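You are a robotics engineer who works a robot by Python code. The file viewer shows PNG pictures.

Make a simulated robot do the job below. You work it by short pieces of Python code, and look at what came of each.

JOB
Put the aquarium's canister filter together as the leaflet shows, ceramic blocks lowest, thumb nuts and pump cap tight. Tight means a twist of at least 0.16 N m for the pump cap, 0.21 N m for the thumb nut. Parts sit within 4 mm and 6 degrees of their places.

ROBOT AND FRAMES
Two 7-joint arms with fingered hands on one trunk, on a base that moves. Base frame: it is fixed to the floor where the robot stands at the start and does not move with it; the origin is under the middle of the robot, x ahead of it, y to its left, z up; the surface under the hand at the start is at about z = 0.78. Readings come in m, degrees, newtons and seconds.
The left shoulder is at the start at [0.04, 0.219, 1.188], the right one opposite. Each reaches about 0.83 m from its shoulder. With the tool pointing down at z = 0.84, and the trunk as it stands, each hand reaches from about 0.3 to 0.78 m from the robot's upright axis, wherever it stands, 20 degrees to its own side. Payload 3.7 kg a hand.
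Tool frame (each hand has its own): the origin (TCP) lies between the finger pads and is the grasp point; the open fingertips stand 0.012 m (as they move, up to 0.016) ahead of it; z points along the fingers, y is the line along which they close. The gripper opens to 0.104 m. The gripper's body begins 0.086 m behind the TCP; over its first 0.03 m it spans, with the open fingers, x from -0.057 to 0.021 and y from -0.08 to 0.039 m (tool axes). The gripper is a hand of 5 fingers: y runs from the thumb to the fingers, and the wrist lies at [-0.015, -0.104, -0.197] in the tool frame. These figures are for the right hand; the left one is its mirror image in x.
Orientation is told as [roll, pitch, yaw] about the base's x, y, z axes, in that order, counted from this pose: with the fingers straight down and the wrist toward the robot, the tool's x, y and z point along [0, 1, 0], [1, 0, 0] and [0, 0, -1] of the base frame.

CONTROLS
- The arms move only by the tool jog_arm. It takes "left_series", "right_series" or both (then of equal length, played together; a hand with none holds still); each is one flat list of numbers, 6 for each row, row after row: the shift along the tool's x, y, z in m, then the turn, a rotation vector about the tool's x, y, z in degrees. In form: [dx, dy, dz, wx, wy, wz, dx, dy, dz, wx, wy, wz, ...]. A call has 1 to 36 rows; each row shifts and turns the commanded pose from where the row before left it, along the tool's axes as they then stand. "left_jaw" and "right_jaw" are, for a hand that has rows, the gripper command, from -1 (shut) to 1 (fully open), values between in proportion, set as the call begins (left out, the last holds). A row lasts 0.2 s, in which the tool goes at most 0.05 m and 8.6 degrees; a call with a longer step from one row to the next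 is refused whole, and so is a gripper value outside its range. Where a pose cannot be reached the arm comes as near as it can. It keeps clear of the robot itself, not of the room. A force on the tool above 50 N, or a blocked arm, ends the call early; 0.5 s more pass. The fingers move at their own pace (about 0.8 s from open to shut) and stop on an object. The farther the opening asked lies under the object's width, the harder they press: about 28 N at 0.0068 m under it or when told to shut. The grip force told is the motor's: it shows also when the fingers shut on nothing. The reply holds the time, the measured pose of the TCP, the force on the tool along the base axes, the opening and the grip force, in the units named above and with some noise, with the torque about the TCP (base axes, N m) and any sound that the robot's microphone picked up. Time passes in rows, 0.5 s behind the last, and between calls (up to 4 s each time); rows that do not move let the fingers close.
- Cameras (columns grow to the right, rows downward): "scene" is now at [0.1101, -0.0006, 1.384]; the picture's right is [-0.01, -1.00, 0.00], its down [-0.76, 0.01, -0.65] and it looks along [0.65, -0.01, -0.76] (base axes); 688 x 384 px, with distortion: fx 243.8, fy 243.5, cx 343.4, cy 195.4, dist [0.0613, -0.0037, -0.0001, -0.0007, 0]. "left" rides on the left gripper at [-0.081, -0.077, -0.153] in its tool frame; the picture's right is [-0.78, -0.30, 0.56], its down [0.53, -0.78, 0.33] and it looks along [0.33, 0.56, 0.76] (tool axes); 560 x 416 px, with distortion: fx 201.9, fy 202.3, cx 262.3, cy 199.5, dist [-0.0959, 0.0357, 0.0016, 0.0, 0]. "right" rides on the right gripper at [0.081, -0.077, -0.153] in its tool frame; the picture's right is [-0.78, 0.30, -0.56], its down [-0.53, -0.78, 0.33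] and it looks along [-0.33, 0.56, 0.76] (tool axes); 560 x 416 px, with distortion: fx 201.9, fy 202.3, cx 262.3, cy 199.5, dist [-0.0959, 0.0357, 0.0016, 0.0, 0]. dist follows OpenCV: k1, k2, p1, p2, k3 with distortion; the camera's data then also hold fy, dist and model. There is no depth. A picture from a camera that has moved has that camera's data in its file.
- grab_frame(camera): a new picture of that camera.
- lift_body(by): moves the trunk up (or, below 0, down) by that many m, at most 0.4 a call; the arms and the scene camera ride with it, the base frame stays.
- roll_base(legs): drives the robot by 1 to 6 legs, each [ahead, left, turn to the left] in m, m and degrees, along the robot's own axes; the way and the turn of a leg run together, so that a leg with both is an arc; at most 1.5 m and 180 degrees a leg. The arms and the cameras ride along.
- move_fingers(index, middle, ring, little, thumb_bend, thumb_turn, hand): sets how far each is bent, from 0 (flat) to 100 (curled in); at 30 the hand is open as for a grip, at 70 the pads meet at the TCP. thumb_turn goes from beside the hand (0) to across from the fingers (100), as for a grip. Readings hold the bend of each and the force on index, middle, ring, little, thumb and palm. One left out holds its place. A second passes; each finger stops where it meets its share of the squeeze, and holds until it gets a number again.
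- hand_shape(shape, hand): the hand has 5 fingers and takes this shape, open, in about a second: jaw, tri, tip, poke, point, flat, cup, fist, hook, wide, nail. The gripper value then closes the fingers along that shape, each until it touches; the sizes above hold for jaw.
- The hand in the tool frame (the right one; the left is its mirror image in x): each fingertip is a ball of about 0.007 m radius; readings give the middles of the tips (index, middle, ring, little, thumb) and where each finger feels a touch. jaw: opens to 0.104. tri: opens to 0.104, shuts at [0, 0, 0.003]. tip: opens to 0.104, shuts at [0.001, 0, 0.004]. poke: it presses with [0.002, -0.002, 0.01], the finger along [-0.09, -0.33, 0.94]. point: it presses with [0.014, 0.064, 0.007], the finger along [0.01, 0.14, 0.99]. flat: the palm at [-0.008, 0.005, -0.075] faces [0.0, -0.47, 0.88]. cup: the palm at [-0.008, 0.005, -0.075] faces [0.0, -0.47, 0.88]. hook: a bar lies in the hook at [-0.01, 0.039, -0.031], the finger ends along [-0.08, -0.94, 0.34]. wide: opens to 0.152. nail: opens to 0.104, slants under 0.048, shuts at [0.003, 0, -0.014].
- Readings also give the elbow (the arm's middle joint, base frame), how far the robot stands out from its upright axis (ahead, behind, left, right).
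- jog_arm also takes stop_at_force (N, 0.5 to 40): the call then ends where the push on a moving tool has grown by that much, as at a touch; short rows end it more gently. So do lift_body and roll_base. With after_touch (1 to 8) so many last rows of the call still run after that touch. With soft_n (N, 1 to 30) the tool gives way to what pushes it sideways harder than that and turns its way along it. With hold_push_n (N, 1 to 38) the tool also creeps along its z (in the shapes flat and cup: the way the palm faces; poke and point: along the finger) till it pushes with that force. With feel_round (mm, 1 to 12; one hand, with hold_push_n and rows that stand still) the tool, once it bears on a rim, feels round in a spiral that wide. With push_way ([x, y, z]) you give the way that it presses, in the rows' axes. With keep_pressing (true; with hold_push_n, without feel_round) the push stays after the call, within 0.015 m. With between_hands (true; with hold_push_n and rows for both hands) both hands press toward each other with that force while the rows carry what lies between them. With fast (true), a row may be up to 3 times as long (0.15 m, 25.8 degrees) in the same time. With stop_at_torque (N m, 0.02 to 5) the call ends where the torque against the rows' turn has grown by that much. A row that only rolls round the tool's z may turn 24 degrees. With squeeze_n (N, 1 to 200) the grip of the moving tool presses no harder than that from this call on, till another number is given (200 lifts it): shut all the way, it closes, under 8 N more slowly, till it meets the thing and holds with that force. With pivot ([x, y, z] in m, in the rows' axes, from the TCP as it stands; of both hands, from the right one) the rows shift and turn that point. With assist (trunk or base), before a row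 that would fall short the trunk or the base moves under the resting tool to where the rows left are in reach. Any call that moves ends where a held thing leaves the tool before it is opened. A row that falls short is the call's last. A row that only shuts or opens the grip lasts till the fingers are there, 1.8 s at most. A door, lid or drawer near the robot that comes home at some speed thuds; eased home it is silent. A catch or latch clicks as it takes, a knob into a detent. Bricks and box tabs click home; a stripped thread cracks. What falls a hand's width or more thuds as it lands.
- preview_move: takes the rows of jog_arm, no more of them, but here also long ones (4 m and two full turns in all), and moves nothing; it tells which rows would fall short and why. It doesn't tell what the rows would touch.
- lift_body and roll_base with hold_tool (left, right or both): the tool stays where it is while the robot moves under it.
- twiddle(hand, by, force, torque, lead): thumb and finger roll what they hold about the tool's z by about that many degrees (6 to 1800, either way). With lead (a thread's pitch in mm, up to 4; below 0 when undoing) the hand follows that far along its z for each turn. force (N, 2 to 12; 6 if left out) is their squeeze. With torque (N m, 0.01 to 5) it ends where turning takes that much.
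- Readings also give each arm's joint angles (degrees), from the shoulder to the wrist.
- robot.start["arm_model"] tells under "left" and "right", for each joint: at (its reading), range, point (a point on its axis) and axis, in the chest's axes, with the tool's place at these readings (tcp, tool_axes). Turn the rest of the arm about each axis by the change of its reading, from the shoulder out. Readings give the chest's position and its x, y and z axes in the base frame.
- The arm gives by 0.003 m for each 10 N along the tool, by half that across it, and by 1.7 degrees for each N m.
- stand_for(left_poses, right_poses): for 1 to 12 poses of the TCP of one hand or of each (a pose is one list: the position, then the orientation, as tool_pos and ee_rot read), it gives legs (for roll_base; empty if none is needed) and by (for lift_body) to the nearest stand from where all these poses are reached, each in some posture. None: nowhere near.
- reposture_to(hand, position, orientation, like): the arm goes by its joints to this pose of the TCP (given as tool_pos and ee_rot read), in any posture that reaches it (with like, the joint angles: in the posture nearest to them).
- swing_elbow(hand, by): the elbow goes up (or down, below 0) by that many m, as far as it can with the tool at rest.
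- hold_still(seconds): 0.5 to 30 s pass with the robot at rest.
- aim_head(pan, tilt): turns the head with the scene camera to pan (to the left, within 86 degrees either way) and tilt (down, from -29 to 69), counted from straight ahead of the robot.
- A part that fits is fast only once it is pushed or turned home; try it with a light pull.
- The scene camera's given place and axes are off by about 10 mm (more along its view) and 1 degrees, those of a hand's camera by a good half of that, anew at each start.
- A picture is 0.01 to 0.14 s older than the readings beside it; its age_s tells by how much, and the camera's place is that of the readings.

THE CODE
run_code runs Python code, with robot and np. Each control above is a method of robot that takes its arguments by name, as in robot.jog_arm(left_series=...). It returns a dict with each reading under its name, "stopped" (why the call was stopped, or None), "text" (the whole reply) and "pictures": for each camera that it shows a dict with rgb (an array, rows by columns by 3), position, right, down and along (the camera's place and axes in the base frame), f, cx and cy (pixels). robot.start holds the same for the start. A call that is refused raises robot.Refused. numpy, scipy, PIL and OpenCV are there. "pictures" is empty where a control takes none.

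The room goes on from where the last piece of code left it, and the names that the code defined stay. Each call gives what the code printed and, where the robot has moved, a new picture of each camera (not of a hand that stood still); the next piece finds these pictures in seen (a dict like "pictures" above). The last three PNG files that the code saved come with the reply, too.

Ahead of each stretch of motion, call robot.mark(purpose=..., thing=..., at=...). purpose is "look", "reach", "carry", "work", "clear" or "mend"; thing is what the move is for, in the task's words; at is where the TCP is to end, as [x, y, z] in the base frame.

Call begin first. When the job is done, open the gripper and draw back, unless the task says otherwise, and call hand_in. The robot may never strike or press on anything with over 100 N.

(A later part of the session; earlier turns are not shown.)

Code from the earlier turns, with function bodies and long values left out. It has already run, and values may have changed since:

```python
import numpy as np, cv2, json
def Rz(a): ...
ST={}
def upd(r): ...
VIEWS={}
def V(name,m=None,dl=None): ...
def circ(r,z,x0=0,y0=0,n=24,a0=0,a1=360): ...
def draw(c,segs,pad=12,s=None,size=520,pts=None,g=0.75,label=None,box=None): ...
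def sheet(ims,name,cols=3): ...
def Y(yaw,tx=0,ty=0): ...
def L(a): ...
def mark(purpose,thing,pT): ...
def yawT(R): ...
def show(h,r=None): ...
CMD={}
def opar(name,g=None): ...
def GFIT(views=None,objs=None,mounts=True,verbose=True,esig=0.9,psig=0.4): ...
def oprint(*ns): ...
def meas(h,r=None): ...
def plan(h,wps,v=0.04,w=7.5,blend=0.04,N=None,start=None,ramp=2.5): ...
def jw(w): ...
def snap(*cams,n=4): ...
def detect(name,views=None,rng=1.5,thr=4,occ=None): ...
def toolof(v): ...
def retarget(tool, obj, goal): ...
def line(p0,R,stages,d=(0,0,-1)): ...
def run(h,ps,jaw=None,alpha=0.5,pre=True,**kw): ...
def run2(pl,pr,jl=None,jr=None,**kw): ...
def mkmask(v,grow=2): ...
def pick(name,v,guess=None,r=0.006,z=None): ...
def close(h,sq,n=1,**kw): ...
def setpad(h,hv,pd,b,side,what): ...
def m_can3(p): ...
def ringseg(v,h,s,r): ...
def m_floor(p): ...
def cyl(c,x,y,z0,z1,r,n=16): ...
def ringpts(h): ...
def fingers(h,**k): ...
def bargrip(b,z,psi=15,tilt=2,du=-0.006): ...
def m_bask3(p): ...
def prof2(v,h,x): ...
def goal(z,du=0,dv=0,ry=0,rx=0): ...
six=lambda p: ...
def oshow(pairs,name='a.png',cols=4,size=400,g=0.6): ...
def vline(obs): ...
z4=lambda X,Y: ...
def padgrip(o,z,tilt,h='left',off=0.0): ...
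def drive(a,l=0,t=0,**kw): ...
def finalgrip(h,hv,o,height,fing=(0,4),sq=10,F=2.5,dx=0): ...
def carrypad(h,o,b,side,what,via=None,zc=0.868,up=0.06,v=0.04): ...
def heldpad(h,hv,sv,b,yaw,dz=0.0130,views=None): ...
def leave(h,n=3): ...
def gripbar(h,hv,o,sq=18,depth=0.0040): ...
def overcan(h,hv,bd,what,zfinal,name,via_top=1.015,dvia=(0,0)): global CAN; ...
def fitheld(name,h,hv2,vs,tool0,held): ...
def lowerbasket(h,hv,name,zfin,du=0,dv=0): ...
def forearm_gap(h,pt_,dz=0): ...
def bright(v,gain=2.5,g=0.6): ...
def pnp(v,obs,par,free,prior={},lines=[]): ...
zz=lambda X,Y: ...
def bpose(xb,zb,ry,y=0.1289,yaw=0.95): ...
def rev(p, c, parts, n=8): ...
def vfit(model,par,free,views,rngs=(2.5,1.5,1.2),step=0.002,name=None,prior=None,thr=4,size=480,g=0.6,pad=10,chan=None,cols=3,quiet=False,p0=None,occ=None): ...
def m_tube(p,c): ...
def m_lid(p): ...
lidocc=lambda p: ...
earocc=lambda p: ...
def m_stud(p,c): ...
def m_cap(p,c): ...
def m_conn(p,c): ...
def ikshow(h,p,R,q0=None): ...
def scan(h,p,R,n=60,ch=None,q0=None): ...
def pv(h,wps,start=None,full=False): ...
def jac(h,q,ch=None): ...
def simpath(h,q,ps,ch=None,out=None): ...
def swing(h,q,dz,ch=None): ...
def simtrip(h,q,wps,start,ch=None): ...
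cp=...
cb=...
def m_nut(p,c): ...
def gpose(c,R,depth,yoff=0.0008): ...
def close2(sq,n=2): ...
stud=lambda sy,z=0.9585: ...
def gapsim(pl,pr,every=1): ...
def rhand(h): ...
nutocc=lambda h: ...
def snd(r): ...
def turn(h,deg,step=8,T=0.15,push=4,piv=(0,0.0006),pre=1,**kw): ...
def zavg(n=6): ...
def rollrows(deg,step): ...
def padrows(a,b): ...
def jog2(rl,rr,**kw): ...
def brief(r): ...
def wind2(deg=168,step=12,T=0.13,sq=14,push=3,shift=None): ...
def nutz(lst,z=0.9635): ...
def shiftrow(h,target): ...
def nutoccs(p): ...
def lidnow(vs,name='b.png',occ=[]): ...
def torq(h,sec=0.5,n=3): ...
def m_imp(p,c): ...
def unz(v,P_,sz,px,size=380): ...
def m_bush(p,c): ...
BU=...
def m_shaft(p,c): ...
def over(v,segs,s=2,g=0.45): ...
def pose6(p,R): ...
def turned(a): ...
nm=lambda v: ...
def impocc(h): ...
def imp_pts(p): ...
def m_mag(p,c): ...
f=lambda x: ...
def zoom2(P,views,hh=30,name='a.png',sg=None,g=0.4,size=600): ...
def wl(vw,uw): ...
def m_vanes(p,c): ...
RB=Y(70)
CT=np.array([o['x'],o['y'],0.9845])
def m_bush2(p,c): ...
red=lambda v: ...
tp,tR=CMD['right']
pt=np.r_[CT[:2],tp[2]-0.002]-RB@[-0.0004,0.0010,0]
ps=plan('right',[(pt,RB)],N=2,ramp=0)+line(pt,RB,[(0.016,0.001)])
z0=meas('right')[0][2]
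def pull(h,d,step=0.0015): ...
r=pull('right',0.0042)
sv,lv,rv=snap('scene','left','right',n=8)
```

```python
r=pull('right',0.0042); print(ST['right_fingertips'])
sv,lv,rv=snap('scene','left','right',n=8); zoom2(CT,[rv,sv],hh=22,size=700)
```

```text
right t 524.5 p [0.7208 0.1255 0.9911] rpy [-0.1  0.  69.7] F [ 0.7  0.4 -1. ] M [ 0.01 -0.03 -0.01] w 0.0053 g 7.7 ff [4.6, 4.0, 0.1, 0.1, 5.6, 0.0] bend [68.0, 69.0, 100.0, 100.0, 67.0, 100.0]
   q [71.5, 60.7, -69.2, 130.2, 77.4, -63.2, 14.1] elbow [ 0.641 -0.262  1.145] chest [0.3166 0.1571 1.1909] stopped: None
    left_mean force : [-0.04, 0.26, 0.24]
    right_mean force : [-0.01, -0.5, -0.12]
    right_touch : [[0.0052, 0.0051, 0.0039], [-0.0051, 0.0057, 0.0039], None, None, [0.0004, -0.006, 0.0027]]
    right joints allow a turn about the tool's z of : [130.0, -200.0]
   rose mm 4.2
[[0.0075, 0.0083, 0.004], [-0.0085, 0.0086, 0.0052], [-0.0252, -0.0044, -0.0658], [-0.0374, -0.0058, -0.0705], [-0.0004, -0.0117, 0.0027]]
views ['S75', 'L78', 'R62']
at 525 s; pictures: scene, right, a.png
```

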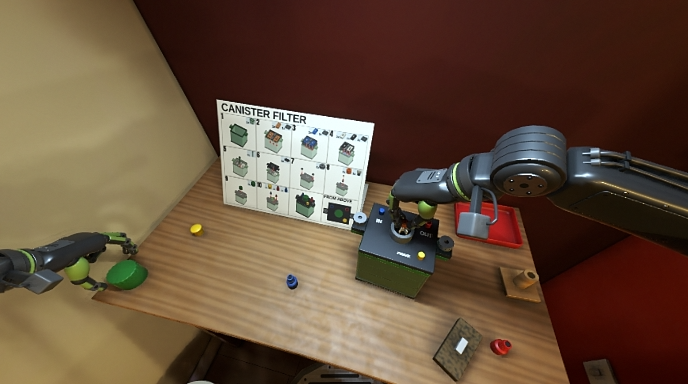

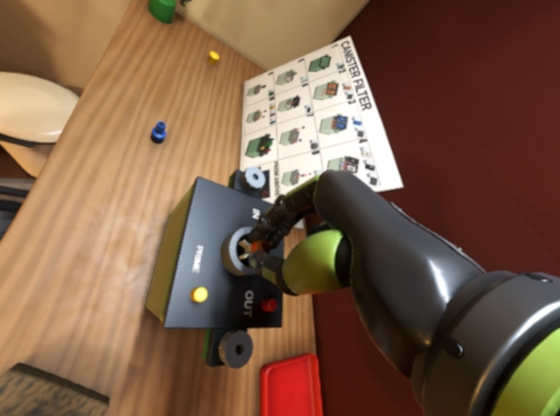

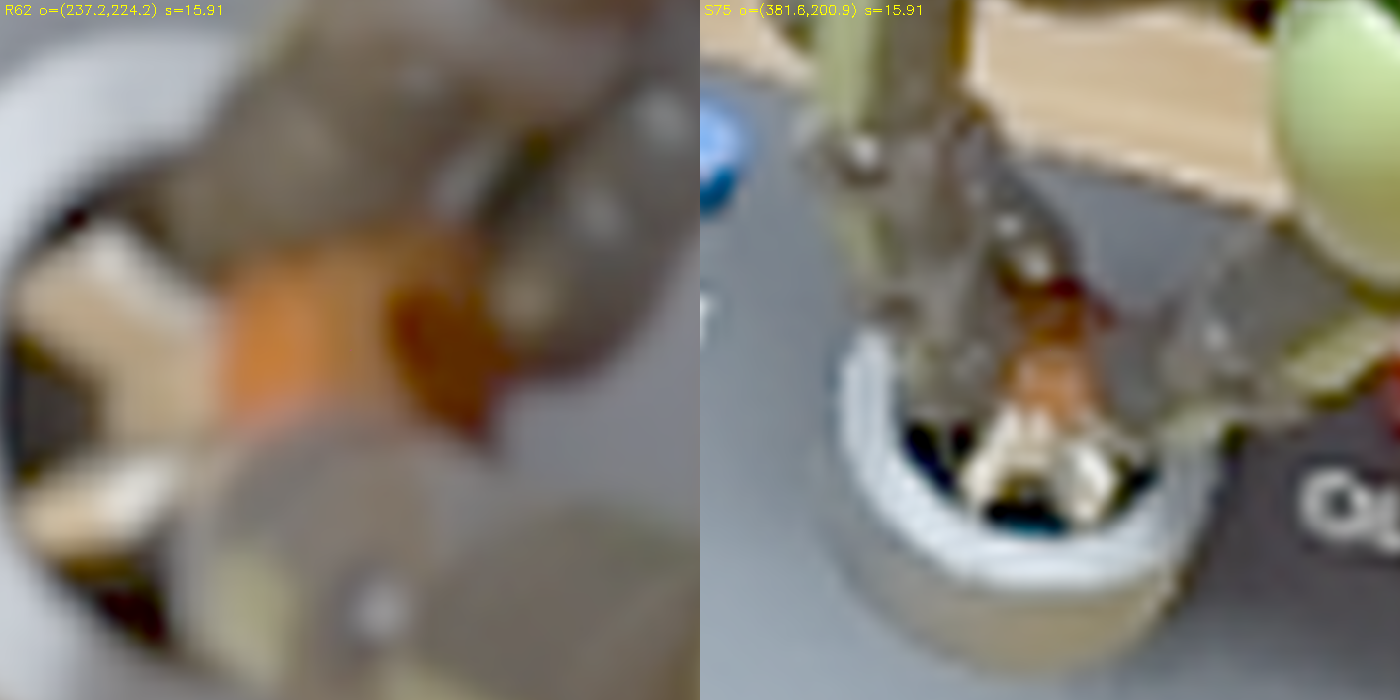

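```python
ol=opar('onL')
fl=vfit(lambda p,c:rev(p,c,[('B',p['r'],0,0,0)],n=10),dict(x=ol['x'],y=ol['y'],z=0.9445,r=0.0168),['z'],[nm(v) for v in('L57','R43','R44')],size=500,step=0.0015,thr=1.5,rngs=(2.5,1.5),pad=14,g=0.5,name='a.png',occ=None)
ims=[]
for v in('L57','R43','R44','S55'):
    c=V(v); sg=circ(0.0168,0.9442,ol['x'],ol['y'],24)+circ(0.0025,0.9442,ol['x'],ol['y'],10)+circ(0.0168,0.9667,ol['x'],ol['y'],24)
    ims.append(draw(c,sg,size=480,g=0.5,label=v,pad=6))
sheet(ims,'b.png',4)
```

```text
{'z': (0.9456, 0.17)} med 0.19 n 98
at 525 s; pictures: a.png, b.png
```

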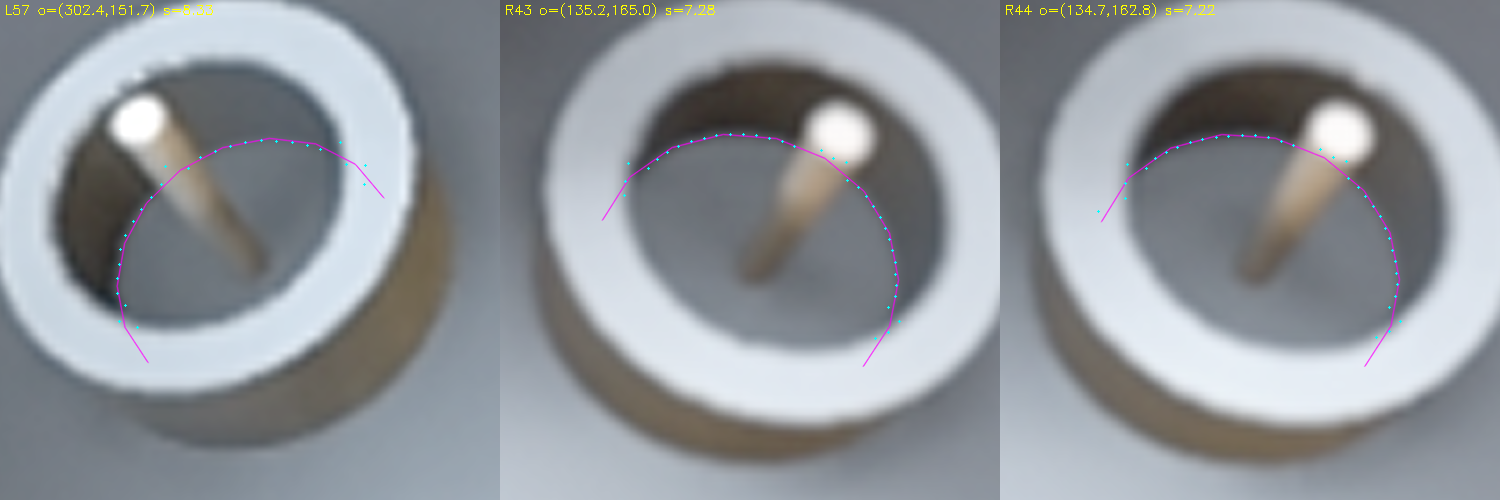

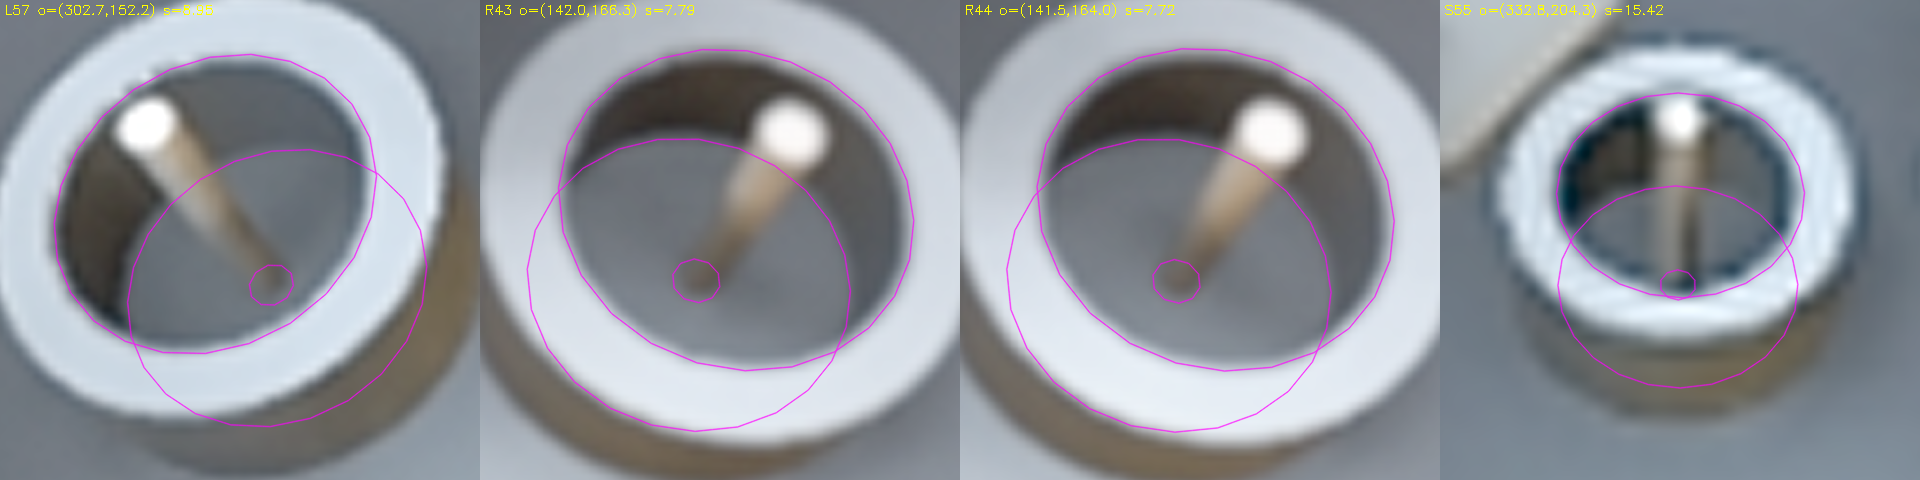

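```python
mark('work','orange bush',CT+[0,0,0.002])
r=upd(robot.jog_arm(right_series=[0.]*6*10,right_jaw=-1.0,squeeze_n=13,hold_push_n=15)); show('right',r); snd(r); print(ST['right_fingertips'])
sv,lv,rv=snap('scene','left','right',n=8); zoom2(CT,[rv,sv],hh=22,size=700)
```

```text
right t 526.8 p [0.7205 0.1255 0.9867] rpy [-0.5 -0.2 69.7] F [-1.3 -2.  14.4] M [-0.16  0.01  0.  ] w 0.0053 g 12.7 ff [7.0, 6.7, 0.0, 0.1, 22.6, 0.0] bend [70.0, 69.0, 100.0, 100.0, 68.0, 100.0]
   q [70.5, 60.9, -69.5, 130.3, 76.1, -62.3, 14.0] elbow [ 0.637 -0.265  1.141] chest [0.3151 0.1552 1.1901] stopped: None
    left_mean force : [-0.02, 0.21, 0.07]
    right_mean force : [-1.52, -1.36, 12.64]
    right_touch : [[0.0061, 0.0053, 0.0041], [-0.006, 0.0056, 0.0035], None, None, [-0.0036, -0.0088, 0.0062]]
    right joints allow a turn about the tool's z of : [130.0, -200.0]
[[0.009, 0.0076, 0.0039], [-0.0093, 0.0088, 0.0024], [-0.0252, -0.0044, -0.0658], [-0.0374, -0.0058, -0.0705], [-0.0011, -0.0102, 0.0029]]
views ['S76', 'L79', 'R63']
at 527 s; pictures: scene, right, a.png
```

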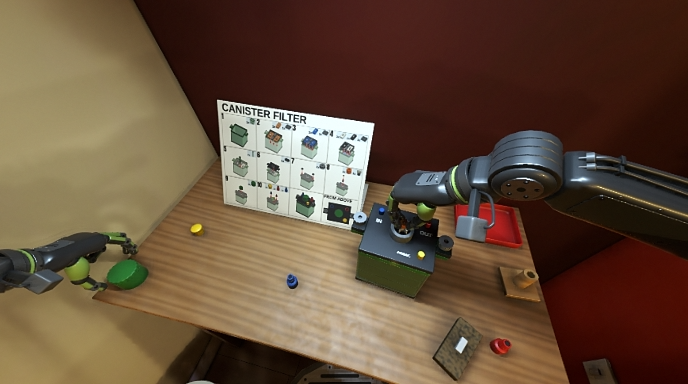

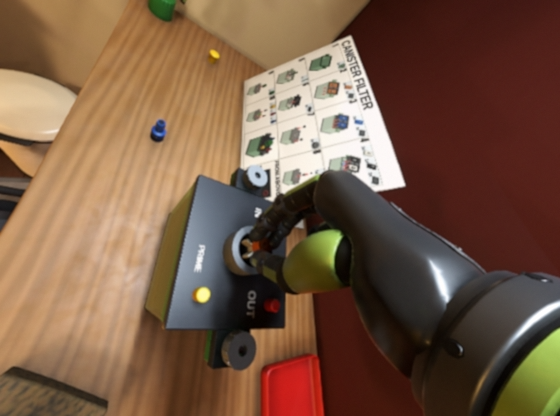

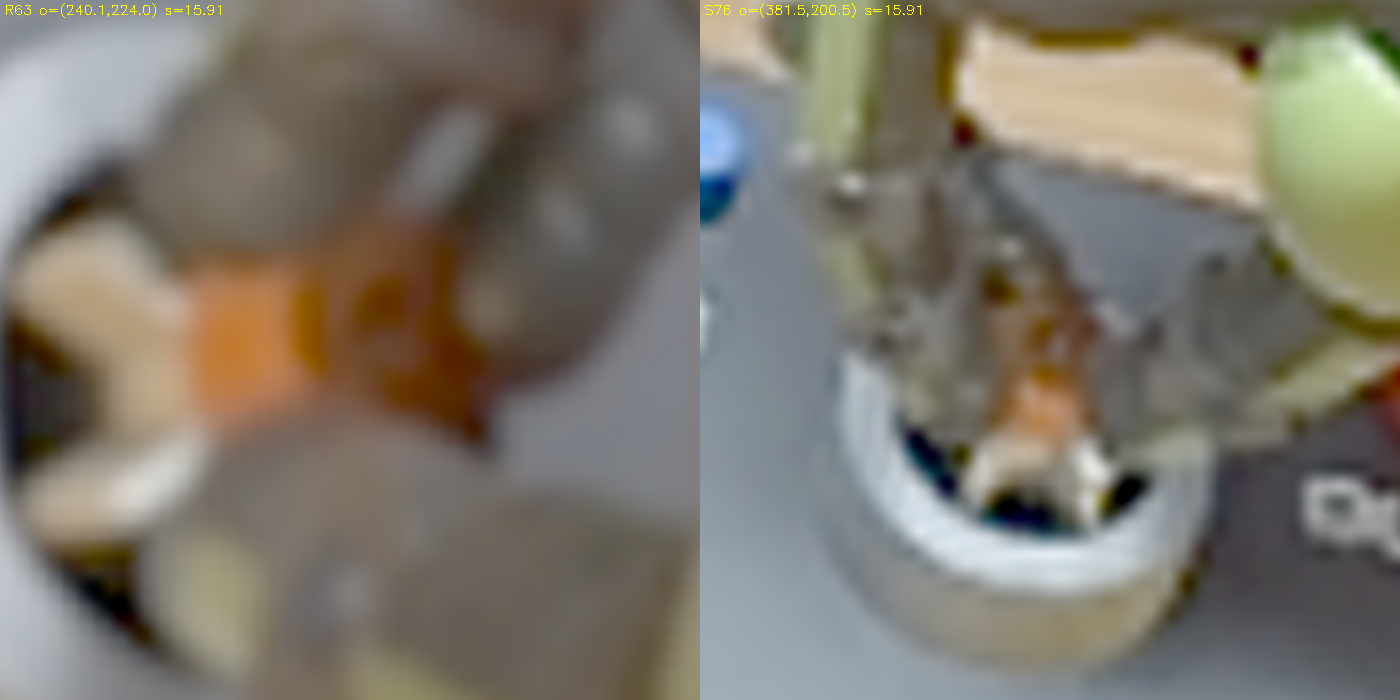

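```python
c2=vfit(m_cap,cp,['x','y','z','r'],[nm(lv)],prior=dict(z=0.3,r=0.3),size=500,step=0.003,rngs=(3,2,1.5)); ims=vfit.ims
cr=vfit(m_conn,dict(cb,x=0.6035,y=-0.1105),['x','y','z'],[nm(v) for v in('R27','R32','R54','L52','L70','S65','R41')],size=500,step=0.0015,rngs=(3,2,1.5)); ims+=vfit.ims
sheet(ims,'a.png',4)
CMD['left']=toolof(lv); print(CMD['left'][0],yawT(CMD['left'][1]))
g=gpose([c2['x'],c2['y'],c2['z']],Y(8),0.013,0.0003)
pv('left',[(g,Y(8)),(g+[0,-0.01,0.08],Y(8)),(np.array([0.62,0.45,1.03]),Y(5)),(CT+[0,0,0.06],Y(0))],full=True)
```

```text
{'x': (0.5378, 0.16), 'y': (0.7287, 0.21), 'z': (0.8247, 0.29), 'r': (0.028, 0.1)} med 0.27 n 82
{'x': (0.6047, 0.05), 'y': (-0.111, 0.05), 'z': (0.8254, 0.22)} med 0.39 n 610
[0.53819844 0.72749334 0.84350833] [-0.5 -0.1  8.1]
    every row is in reach
left fingertips at the last pose, as now bent (base frame): [[0.76, -0.131, 1.038], [0.765, -0.115, 1.038], [0.726, -0.085, 1.097], [0.728, -0.074, 1.104], [0.684, -0.097, 1.039]]
at 527 s; pictures: scene, a.png
```

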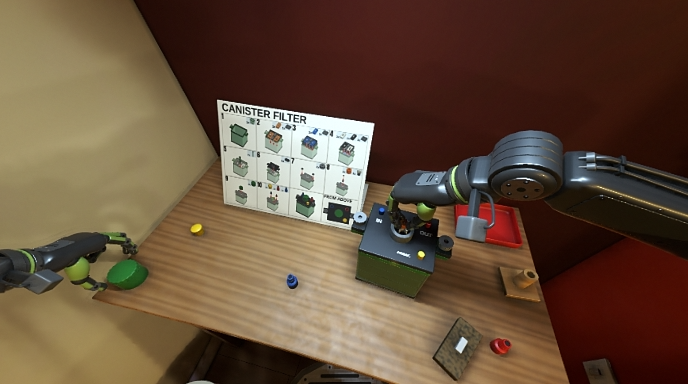

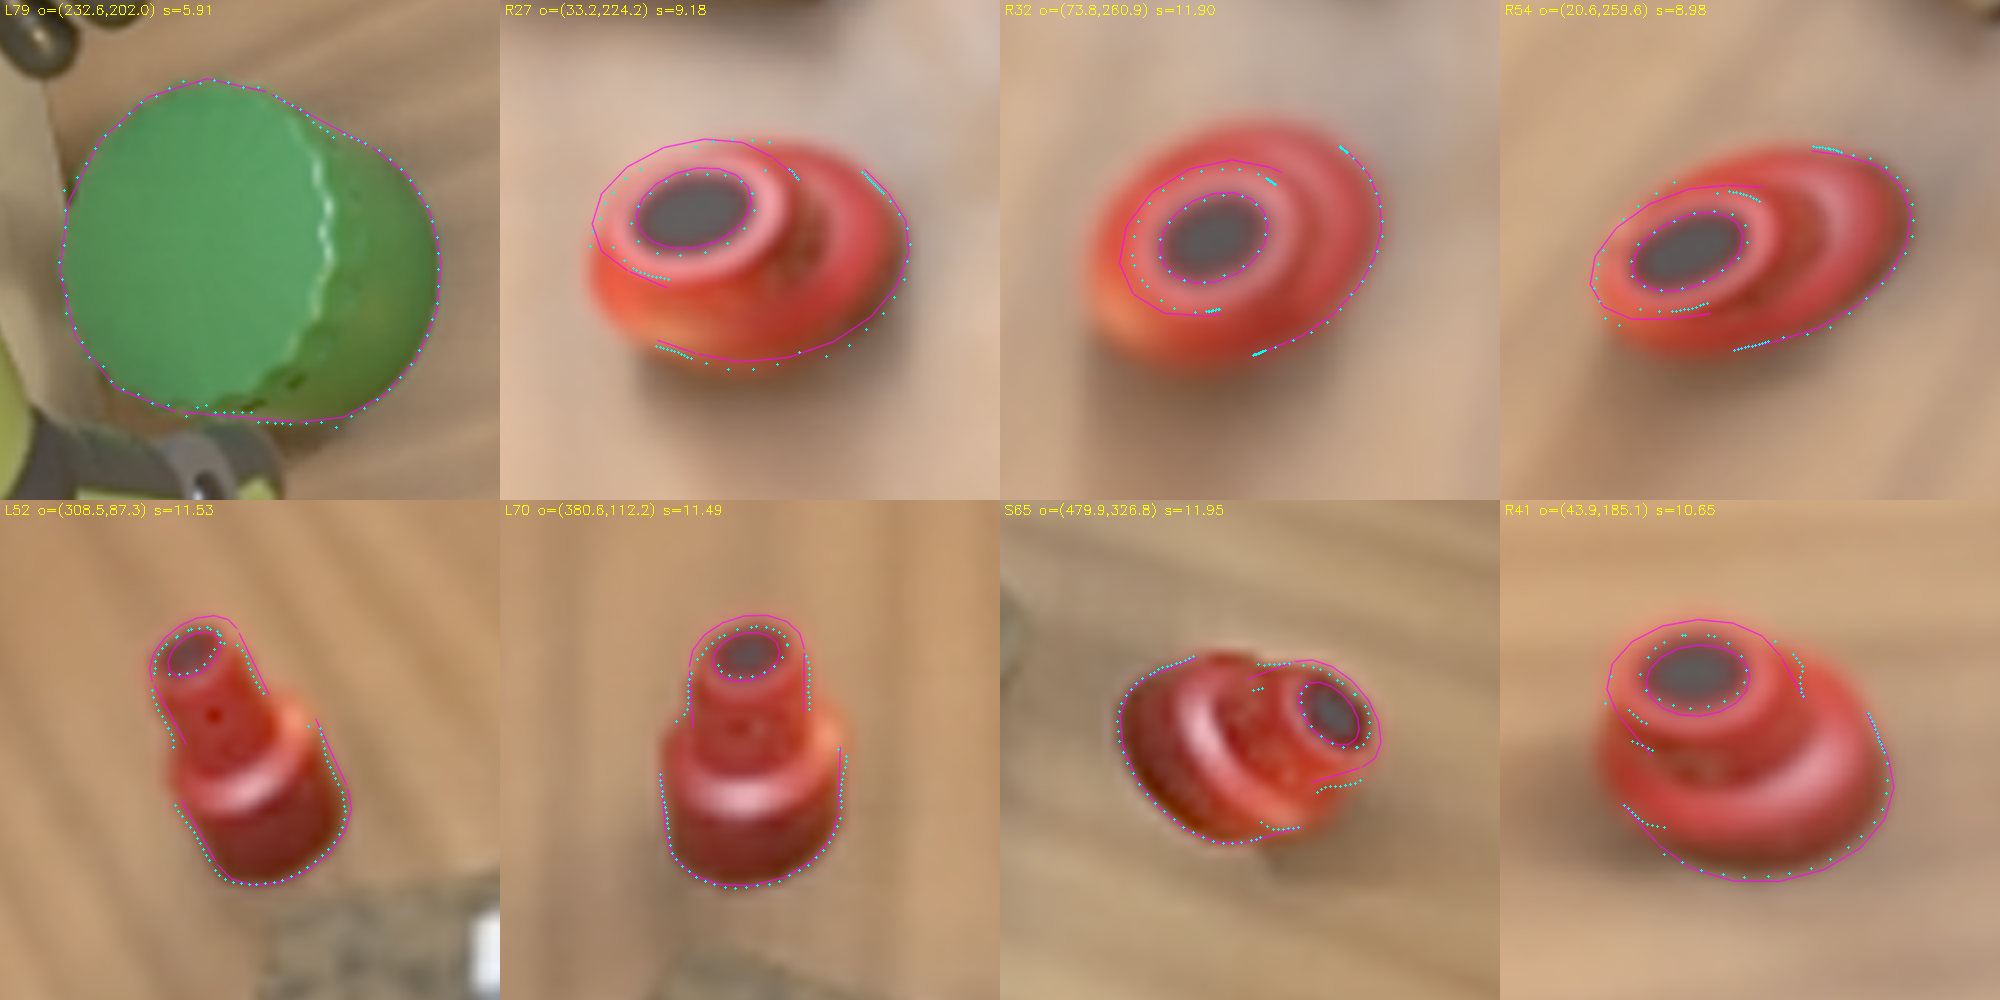

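```python
CMD['right']=meas('right'); p0,R0_=CMD['right']
mark('clear','orange bush',p0+[0,0,0.04])
rows=[np.r_[0,0,-0.004,0,0,0],np.r_[0,0,-0.002,0,0,0],np.zeros(6),np.r_[0,0,-0.004,0,0,0],np.r_[0,0,-0.012,0,0,0],np.r_[0,0,-0.012,0,0,0],np.r_[0,0,-0.005,0,0,0]]
r=upd(robot.jog_arm(right_series=L(rows),right_jaw=jw(0.030))); show('right',r); snd(r); CMD['right']=meas('right')
mark('reach','green pump cap',g)
CMD['left']=toolof(lv); g=gpose([0.538,0.7287,0.8247],Y(8),0.013,0.0003)
r=run('left',plan('left',[(g+[0,0,0.02],Y(8),0.004),(g,Y(8))],v=0.006,ramp=2),stop_at_force=3.0)
if not r['stopped']: r=close('left',16,n=2)
sv,lv,rv=snap('scene','left','right',n=6); zoom2(CT,[rv,sv],hh=26,size=700)
```

```text
right t 528.5 p [0.7202 0.1262 1.0161] rpy [ 0.   0.  69.7] F [0.6 0.1 0.3] M [-0.03 -0.01  0.03] w 0.0314 g 0.1 ff [0.1, 0.1, 0.0, 0.1, 0.1, 0.0] bend [58.0, 58.0, 95.0, 96.0, 58.0, 100.0]
   q [74.3, 60.3, -66.6, 130.1, 81.4, -66.3, 14.3] elbow [ 0.641 -0.262  1.15 ] chest [0.317  0.1564 1.1901] stopped: None
    right joints allow a turn about the tool's z of : [140.0, -200.0]
left t 530.2 p [0.5397 0.7298 0.8153] rpy [0.  0.1 8. ] F [-0.3 -0.4 -0.5] M [-0.02  0.03  0.01] w 0.0645 g 0.1 ff [0.1, 0.0, 0.0, 0.0, 0.0, 0.0] bend [44.0, 44.0, 95.0, 96.0, 46.0, 99.0]
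   q [49.8, 95.4, -88.7, 101.9, 81.5, -14.5, 4.4] elbow [0.213 0.684 1.2  ] chest [0.3171 0.1564 1.1901] stopped: None
    left joints allow a turn about the tool's z of : [0.0, 0.0]
   err mm [1.4 0.8 0.2] deg [ 0.    0.13 -0.01]
left t 531.5 p [0.5399 0.7298 0.8155] rpy [0.  0.1 8. ] F [0.4 0.4 0.1] M [ 0.04 -0.01  0.01] w 0.0491 g 15.6 ff [7.8, 6.9, 0.0, 0.0, 15.1, 0.1] bend [51.0, 50.0, 98.0, 99.0, 51.0, 100.0]
   q [49.8, 95.4, -88.7, 101.9, 81.4, -14.5, 4.4] elbow [0.213 0.684 1.2  ] chest [0.3171 0.1563 1.1901] stopped: None
    left_mean force : [0.13, 0.0, -0.11]
    left_touch : [[-0.0079, 0.0277, 0.0045], [0.0078, 0.0281, 0.0024], None, None, [-0.0003, -0.0267, 0.0022]]
    right_mean force : [-0.06, -0.15, -0.05]
    left joints allow a turn about the tool's z of : [0.0, 0.0]
   tips [[-0.0085, 0.0321, 0.0042], [0.0089, 0.033, 0.0036], [0.0245, -0.0072, -0.0583], [0.0363, -0.0076, -0.0655], [-0.0005, -0.032, 0.0028]]
views ['S77', 'L80', 'R64']
at 532 s; pictures: scene, right, left, a.png
```

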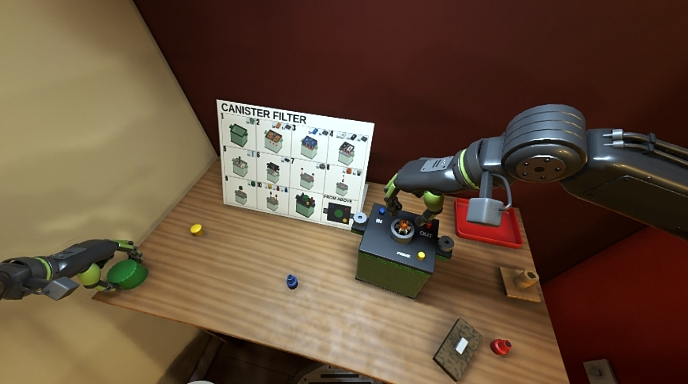

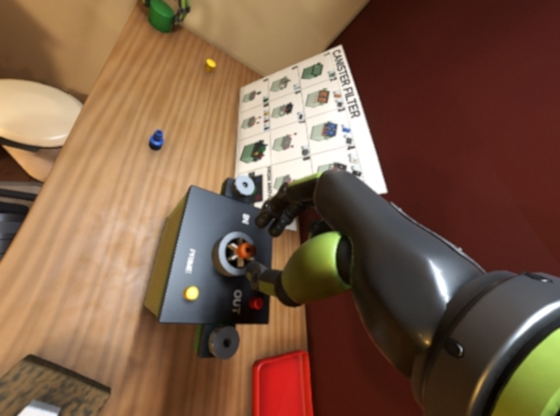

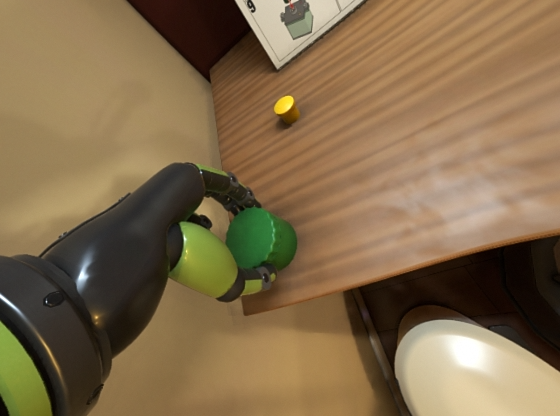

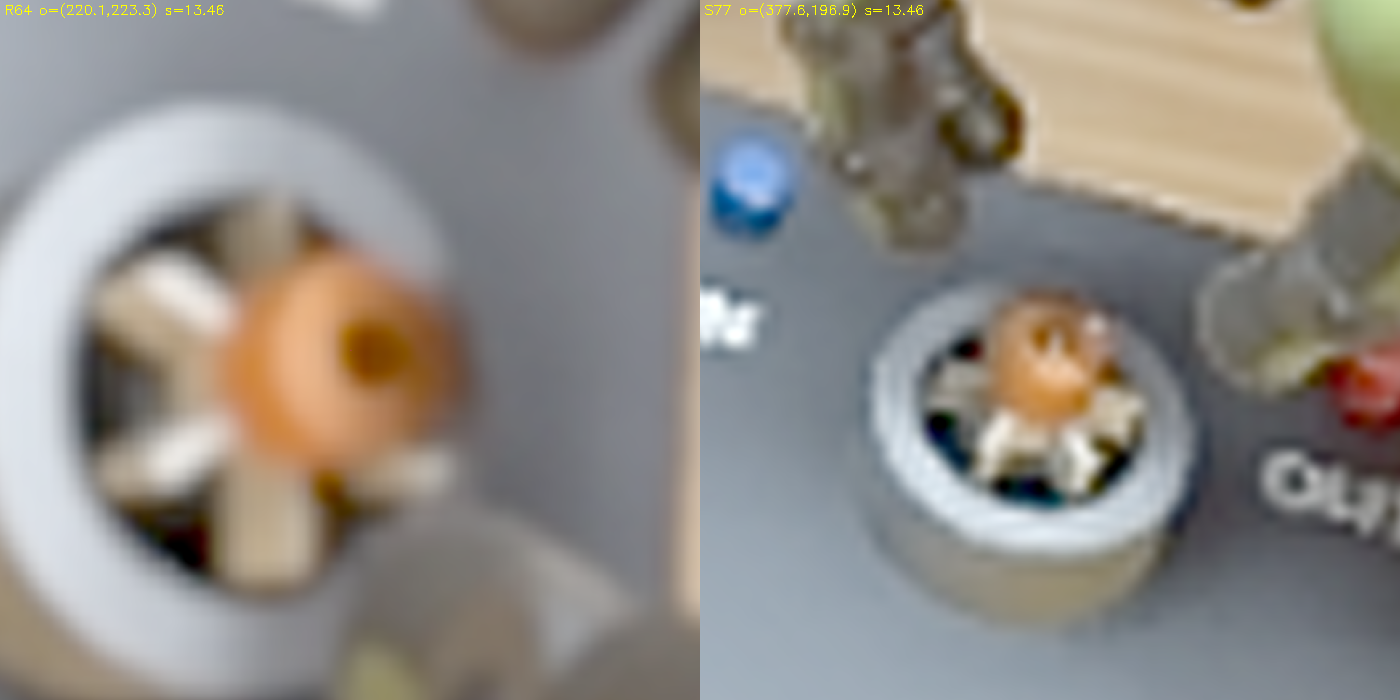

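```python
for rg in(2,1.5,1.2):
    detect('onL3',[sv,rv],rng=rg,occ=nutoccs(opar('onL3'))); GFIT(verbose=False)
oprint('onL3'); o=opar('onL3'); CT=np.array([o['x'],o['y'],0.9845])
b5=vfit(m_bush2,dict(BU,x=CT[0],y=CT[1],z=0.986),['x','y','z'],[red(rv),red(sv)],prior=dict(x=0.3,y=0.3),size=500,step=0.001,thr=2,rngs=(2,1.5),pad=14,g=0.45); ims=vfit.ims
c3=vfit(m_cap,c2,['x','y','z'],[nm(lv),nm(sv)],prior=dict(z=0.3),size=500,step=0.003,rngs=(2,1.5)); sheet(ims+vfit.ims,'a.png',4)
CMD['left']=toolof(lv); CMD['right']=toolof(rv); tool0=CMD['left']; held=(np.array([c3['x'],c3['y'],c3['z']]),np.eye(3)); print('in tool',tool0[1].T@(held[0]-tool0[0]))
HC=0.0437
w3=retarget(tool0,held,(np.r_[CT[:2],0.976+HC],Rz(-8))); print(w3[0],yawT(w3[1]))
pl=line(*tool0,[(0.003,0.003),(0.007,0.007)],d=(0,0,1))
pl+=plan('left',[(tool0[0]+[0.003,-0.012,0.10],Y(8),0.06),(np.array([0.63,0.44,1.035]),Y(0),0.1),(w3[0]+[0,0,0.035],w3[1],0.025),w3],v=0.036,ramp=3.5,start=pl[-1])
PR=np.array([0.6047,-0.111,0.8255]); YRC=70
pr=plan('right',[(np.array([0.665,-0.04,1.015]),Y(YRC),0.06),(PR+[0,0,0.12],Y(YRC),0.06),(PR+[0,0,0.02],Y(YRC))],N=len(pl)-8,ramp=3)
gapsim(pl,pr+[pr[-1]]*8,2)
```

```text
onL3 {'x': (0.7208, 0.3), 'y': (0.1262, 0.3), 'yaw': (-4.32, 0.1)}
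{'x': (0.721, 0.25), 'y': (0.126, 0.12), 'z': (0.9865, 0.45)} med 0.31 n 144
{'x': (0.5394, 0.14), 'y': (0.7301, 0.18), 'z': (0.8245, 0.23)} med 0.31 n 140
in tool [ 0.00073011  0.00091608 -0.00839995]
[0.71991472 0.12550401 1.01130135] [ 0.   0.1 -0. ]
[0.539 0.729 0.819] [0.719 0.122 1.016] gap 0.574 elb [0.21 0.68 1.2 ] [ 0.64 -0.26  1.15] [ 50  96 -88 102  82 -15   3] [ 74  61 -67 130  82 -66  14]
[0.539 0.729 0.831] [0.709 0.092 1.016] gap 0.595 elb [0.2  0.68 1.2 ] [ 0.61 -0.29  1.16] [ 51  97 -87 103  83 -17   3] [ 73  68 -65 133  85 -64  10]
[0.54  0.723 0.87 ] [0.694 0.047 1.016] gap 0.625 elb [0.19 0.67 1.22] [ 0.56 -0.33  1.17] [ 53 101 -84 108  85 -23   3] [ 71  80 -64 137  92 -60   2]
[0.551 0.688 0.926] [0.679 0.002 1.015] gap 0.629 elb [0.17 0.67 1.23] [ 0.5  -0.35  1.2 ] [ 57 104 -77 118  80 -33  13] [ 69  92 -64 139 100 -56  -9]
[0.57  0.628 0.955] [ 0.66  -0.039  1.004] gap 0.609 elb [0.18 0.67 1.22] [ 0.44 -0.36  1.22] [ 59 102 -71 127  72 -42  26] [ 67 104 -68 140 107 -51 -23]
[0.59  0.566 0.981] [ 0.636 -0.074  0.982] gap 0.587 elb [0.21 0.68 1.2 ] [ 0.39 -0.36  1.24] [ 62  95 -66 135  67 -54  37] [ 66 113 -75 141 112 -46 -37]
[0.609 0.505 1.006] [ 0.615 -0.099  0.949] gap 0.567 elb [0.27 0.69 1.18] [ 0.37 -0.36  1.25] [ 66  83 -62 139  65 -69  47] [ 65 119 -86 141 113 -41 -49]
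[0.629 0.441 1.026] [ 0.605 -0.111  0.905] gap 0.532 elb [0.36 0.69 1.15] [ 0.37 -0.36  1.25] [ 71  67 -61 141  64 -83  57] [ 63 118 -96 138 110 -33 -56]
[0.648 0.376 1.036] [ 0.605 -0.111  0.861] gap 0.488 elb [0.45 0.65 1.14] [ 0.4  -0.36  1.24] [ 76  49 -63 139  60 -95  67] [  61  112 -103  134  106  -26  -58]
[0.667 0.309 1.04 ] [ 0.605 -0.111  0.846] gap 0.439 elb [0.52 0.6  1.14] [ 0.41 -0.36  1.23] [  79   33  -68  134   57 -102   75] [  60  110 -106  133  105  -23  -59]
[0.686 0.242 1.042] [ 0.605 -0.111  0.846] gap 0.388 elb [0.57 0.54 1.15] [ 0.41 -0.36  1.23] [  81   19  -71  126   54 -105   80] [  60  110 -106  133  105  -23  -59]
[0.706 0.176 1.044] [ 0.605 -0.111  0.846] gap 0.344 elb [0.6  0.47 1.16] [ 0.41 -0.36  1.23] [  83    6  -74  115   52 -105   83] [  60  110 -106  133  105  -23  -59]
[0.72  0.126 1.031] [ 0.605 -0.111  0.846] gap 0.301 elb [0.61 0.42 1.16] [ 0.41 -0.36  1.23] [  83   -3  -77  106   49 -103   83] [  60  110 -106  133  105  -23  -59]
[0.72  0.126 1.011] [ 0.605 -0.111  0.846] gap 0.292 elb [0.61 0.43 1.15] [ 0.41 -0.36  1.23] [  81   -2  -80  106   47 -102   84] [  60  110 -106  133  105  -23  -59]
at 532 s; pictures: a.png
```

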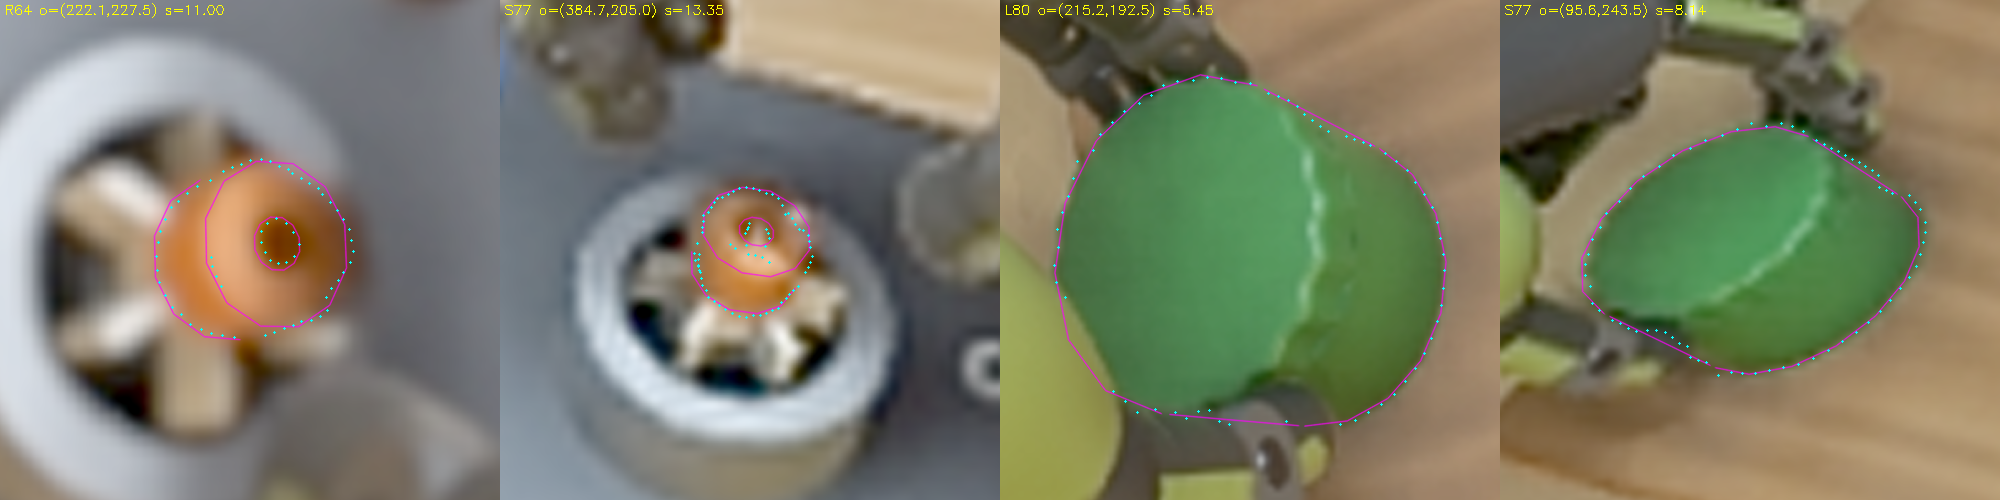

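```python
YRC=92
pr=plan('right',[(np.array([0.675,-0.04,1.015]),Y(84),0.06),(PR+[0,0,0.12],Y(YRC),0.06),(PR+[0,0,0.02],Y(YRC))],N=len(pl)-8,ramp=3)
Q=simpath('right',ST['right_joint angles'],pr); print(Q[::3].round())
mark('carry','green pump cap',np.r_[CT[:2],0.985])
r=run2(pl,pr); snd(r)
sv,lv,rv=snap('scene','left','right',n=6)
```

```text
[[ 74.  61. -67. 130.  82. -66.  13.]
 [ 72.  73. -64. 133.  92. -62.  -2.]
 [ 68.  89. -63. 133. 108. -60. -26.]
 [ 65. 103. -69. 133. 120. -57. -50.]
 [ 63. 112. -80. 134. 123. -53. -71.]
 [ 59. 109. -93. 130. 119. -43. -80.]
 [ 57. 104. -98. 127. 118. -38. -83.]]
left t 538.1 p [0.7197 0.1255 1.0099] rpy [ 0.3 -0.   0.2] F [0.4 0.1 0.1] M [0.03 0.01 0.  ] w 0.0477 g 15.6 ff [8.5, 8.7, 0.0, 0.1, 16.2, 0.0] bend [51.0, 51.0, 100.0, 100.0, 54.0, 100.0]
   q [89.8, -0.9, -86.8, 107.5, 53.6, -94.7, 90.8] elbow [0.611 0.433 1.193] chest [0.3168 0.1531 1.1929] stopped: None
    left_touch : [[-0.0075, 0.0266, 0.003], [0.0075, 0.0282, 0.0034], None, None, [-0.0015, -0.0276, 0.0026]]
    left joints allow a turn about the tool's z of : [180.0, -70.0]
    right joints allow a turn about the tool's z of : [30.0, -180.0]
   err mm [-0.2 -0.2 -1.5] deg [ 0.2  -0.13  0.11]
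right t 538.1 p [ 0.6042 -0.1111  0.8457] rpy [ 0.  -0.1 92.2] F [-0.1  0.4 -0.8] M [0.05 0.02 0.01] w 0.0312 g 0.0 ff [0.1, 0.0, 0.0, 0.0, 0.0, 0.0] bend [58.0, 58.0, 95.0, 96.0, 58.0, 100.0]
   q [57.0, 104.5, -97.8, 127.4, 117.6, -37.4, -83.1] elbow [ 0.442 -0.361  1.223] chest [0.3168 0.1531 1.1929] stopped: None
   err mm [ 0.6 -0.3  0.4] deg [ 0.18 -0.01  0.18]
views ['S78', 'L81', 'R65']
at 538 s; pictures: scene, right, left
```

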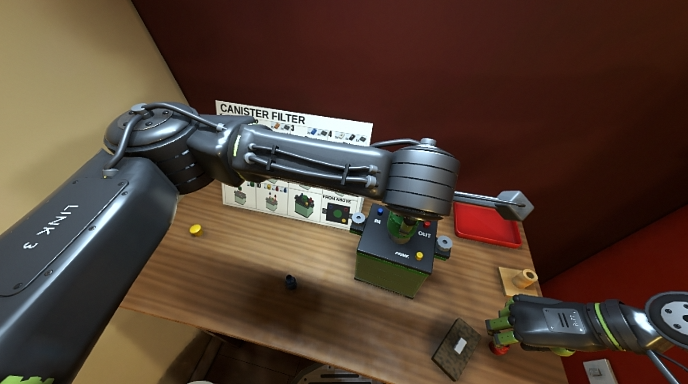

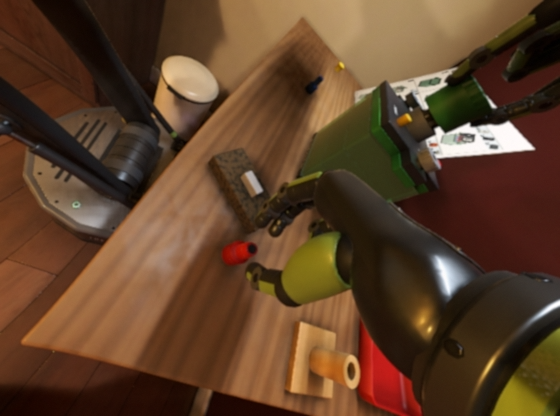

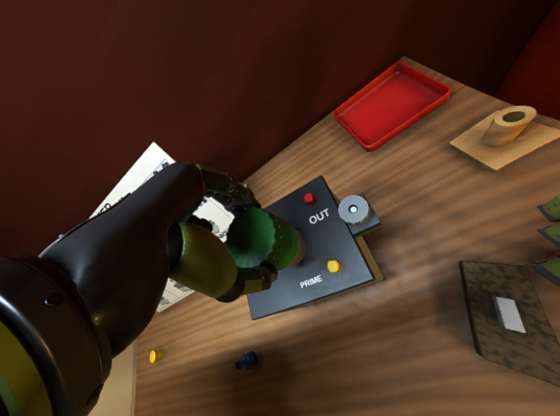

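```python
def capocc(z0=0.975): return np.array([[CT[0]+0.031*np.cos(a),CT[1]+0.031*np.sin(a),z] for a in np.arange(0,6.28,0.4) for z in(z0-0.004,z0+0.046)])
for rg in(2,1.5,1.2):
    detect('onL3',[sv,lv,rv],rng=rg,occ=nutoccs(opar('onL3'))+[capocc()]); GFIT(verbose=False)
oprint('onL3'); print([VIEWS[v]['dl'].round(2) for v in (sv,lv,rv)]); o=opar('onL3'); CT=np.array([o['x'],o['y'],0.9845])
e=retarget(held,tool0,toolof(lv)); print(e[0],yawT(e[1]))
def m_cap2(p,c): return rev(p,c,[('B',p['r'],0,0,0),('S',p['r'],-p['h']+0.002,-0.002,0),('F',p['r'],0,-p['h'],0)],n=10)
c4=vfit(m_cap2,dict(c3,x=e[0][0],y=e[0][1],z=e[0][2],rx=0,ry=0,h=0.0433),['x','y','z','rx','ry'],[lv,rv],size=640,step=0.002,rngs=(2,1.5),thr=2,g=0.45,pad=22,name='a.png')
zoom2(CT+[0,0,-0.005],[lv,rv,sv],hh=45,name='b.png',sg=lambda c:rev(dict(x=CT[0],y=CT[1],z=0.9667),c,[('S',0.024,-0.0225,0,0),('F',0.024,0,-0.0225,0),('F',0.024,0,0,0)])[0])
```

```text
onL3 {'x': (0.7209, 0.3), 'y': (0.1261, 0.3), 'yaw': (-4.32, 0.1)}
[array([-0.03,  0.07,  0.03,  0.01,  0.  ,  0.  ]), array([-0.73,  0.14,  0.12,  0.01,  0.03, -0.01]), array([-0.35, -0.28,  0.2 , -0.  ,  0.03,  0.02])]
[0.72100534 0.12629369 1.01843234] [179.9  -0.2  82. ]
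{'x': (0.7204, 0.31), 'y': (0.1262, 0.26), 'z': (1.0193, 0.17), 'rx': (0.16, 0.38), 'ry': (-0.09, 0.45)} med 0.28 n 119
at 538 s; pictures: a.png, b.png
```

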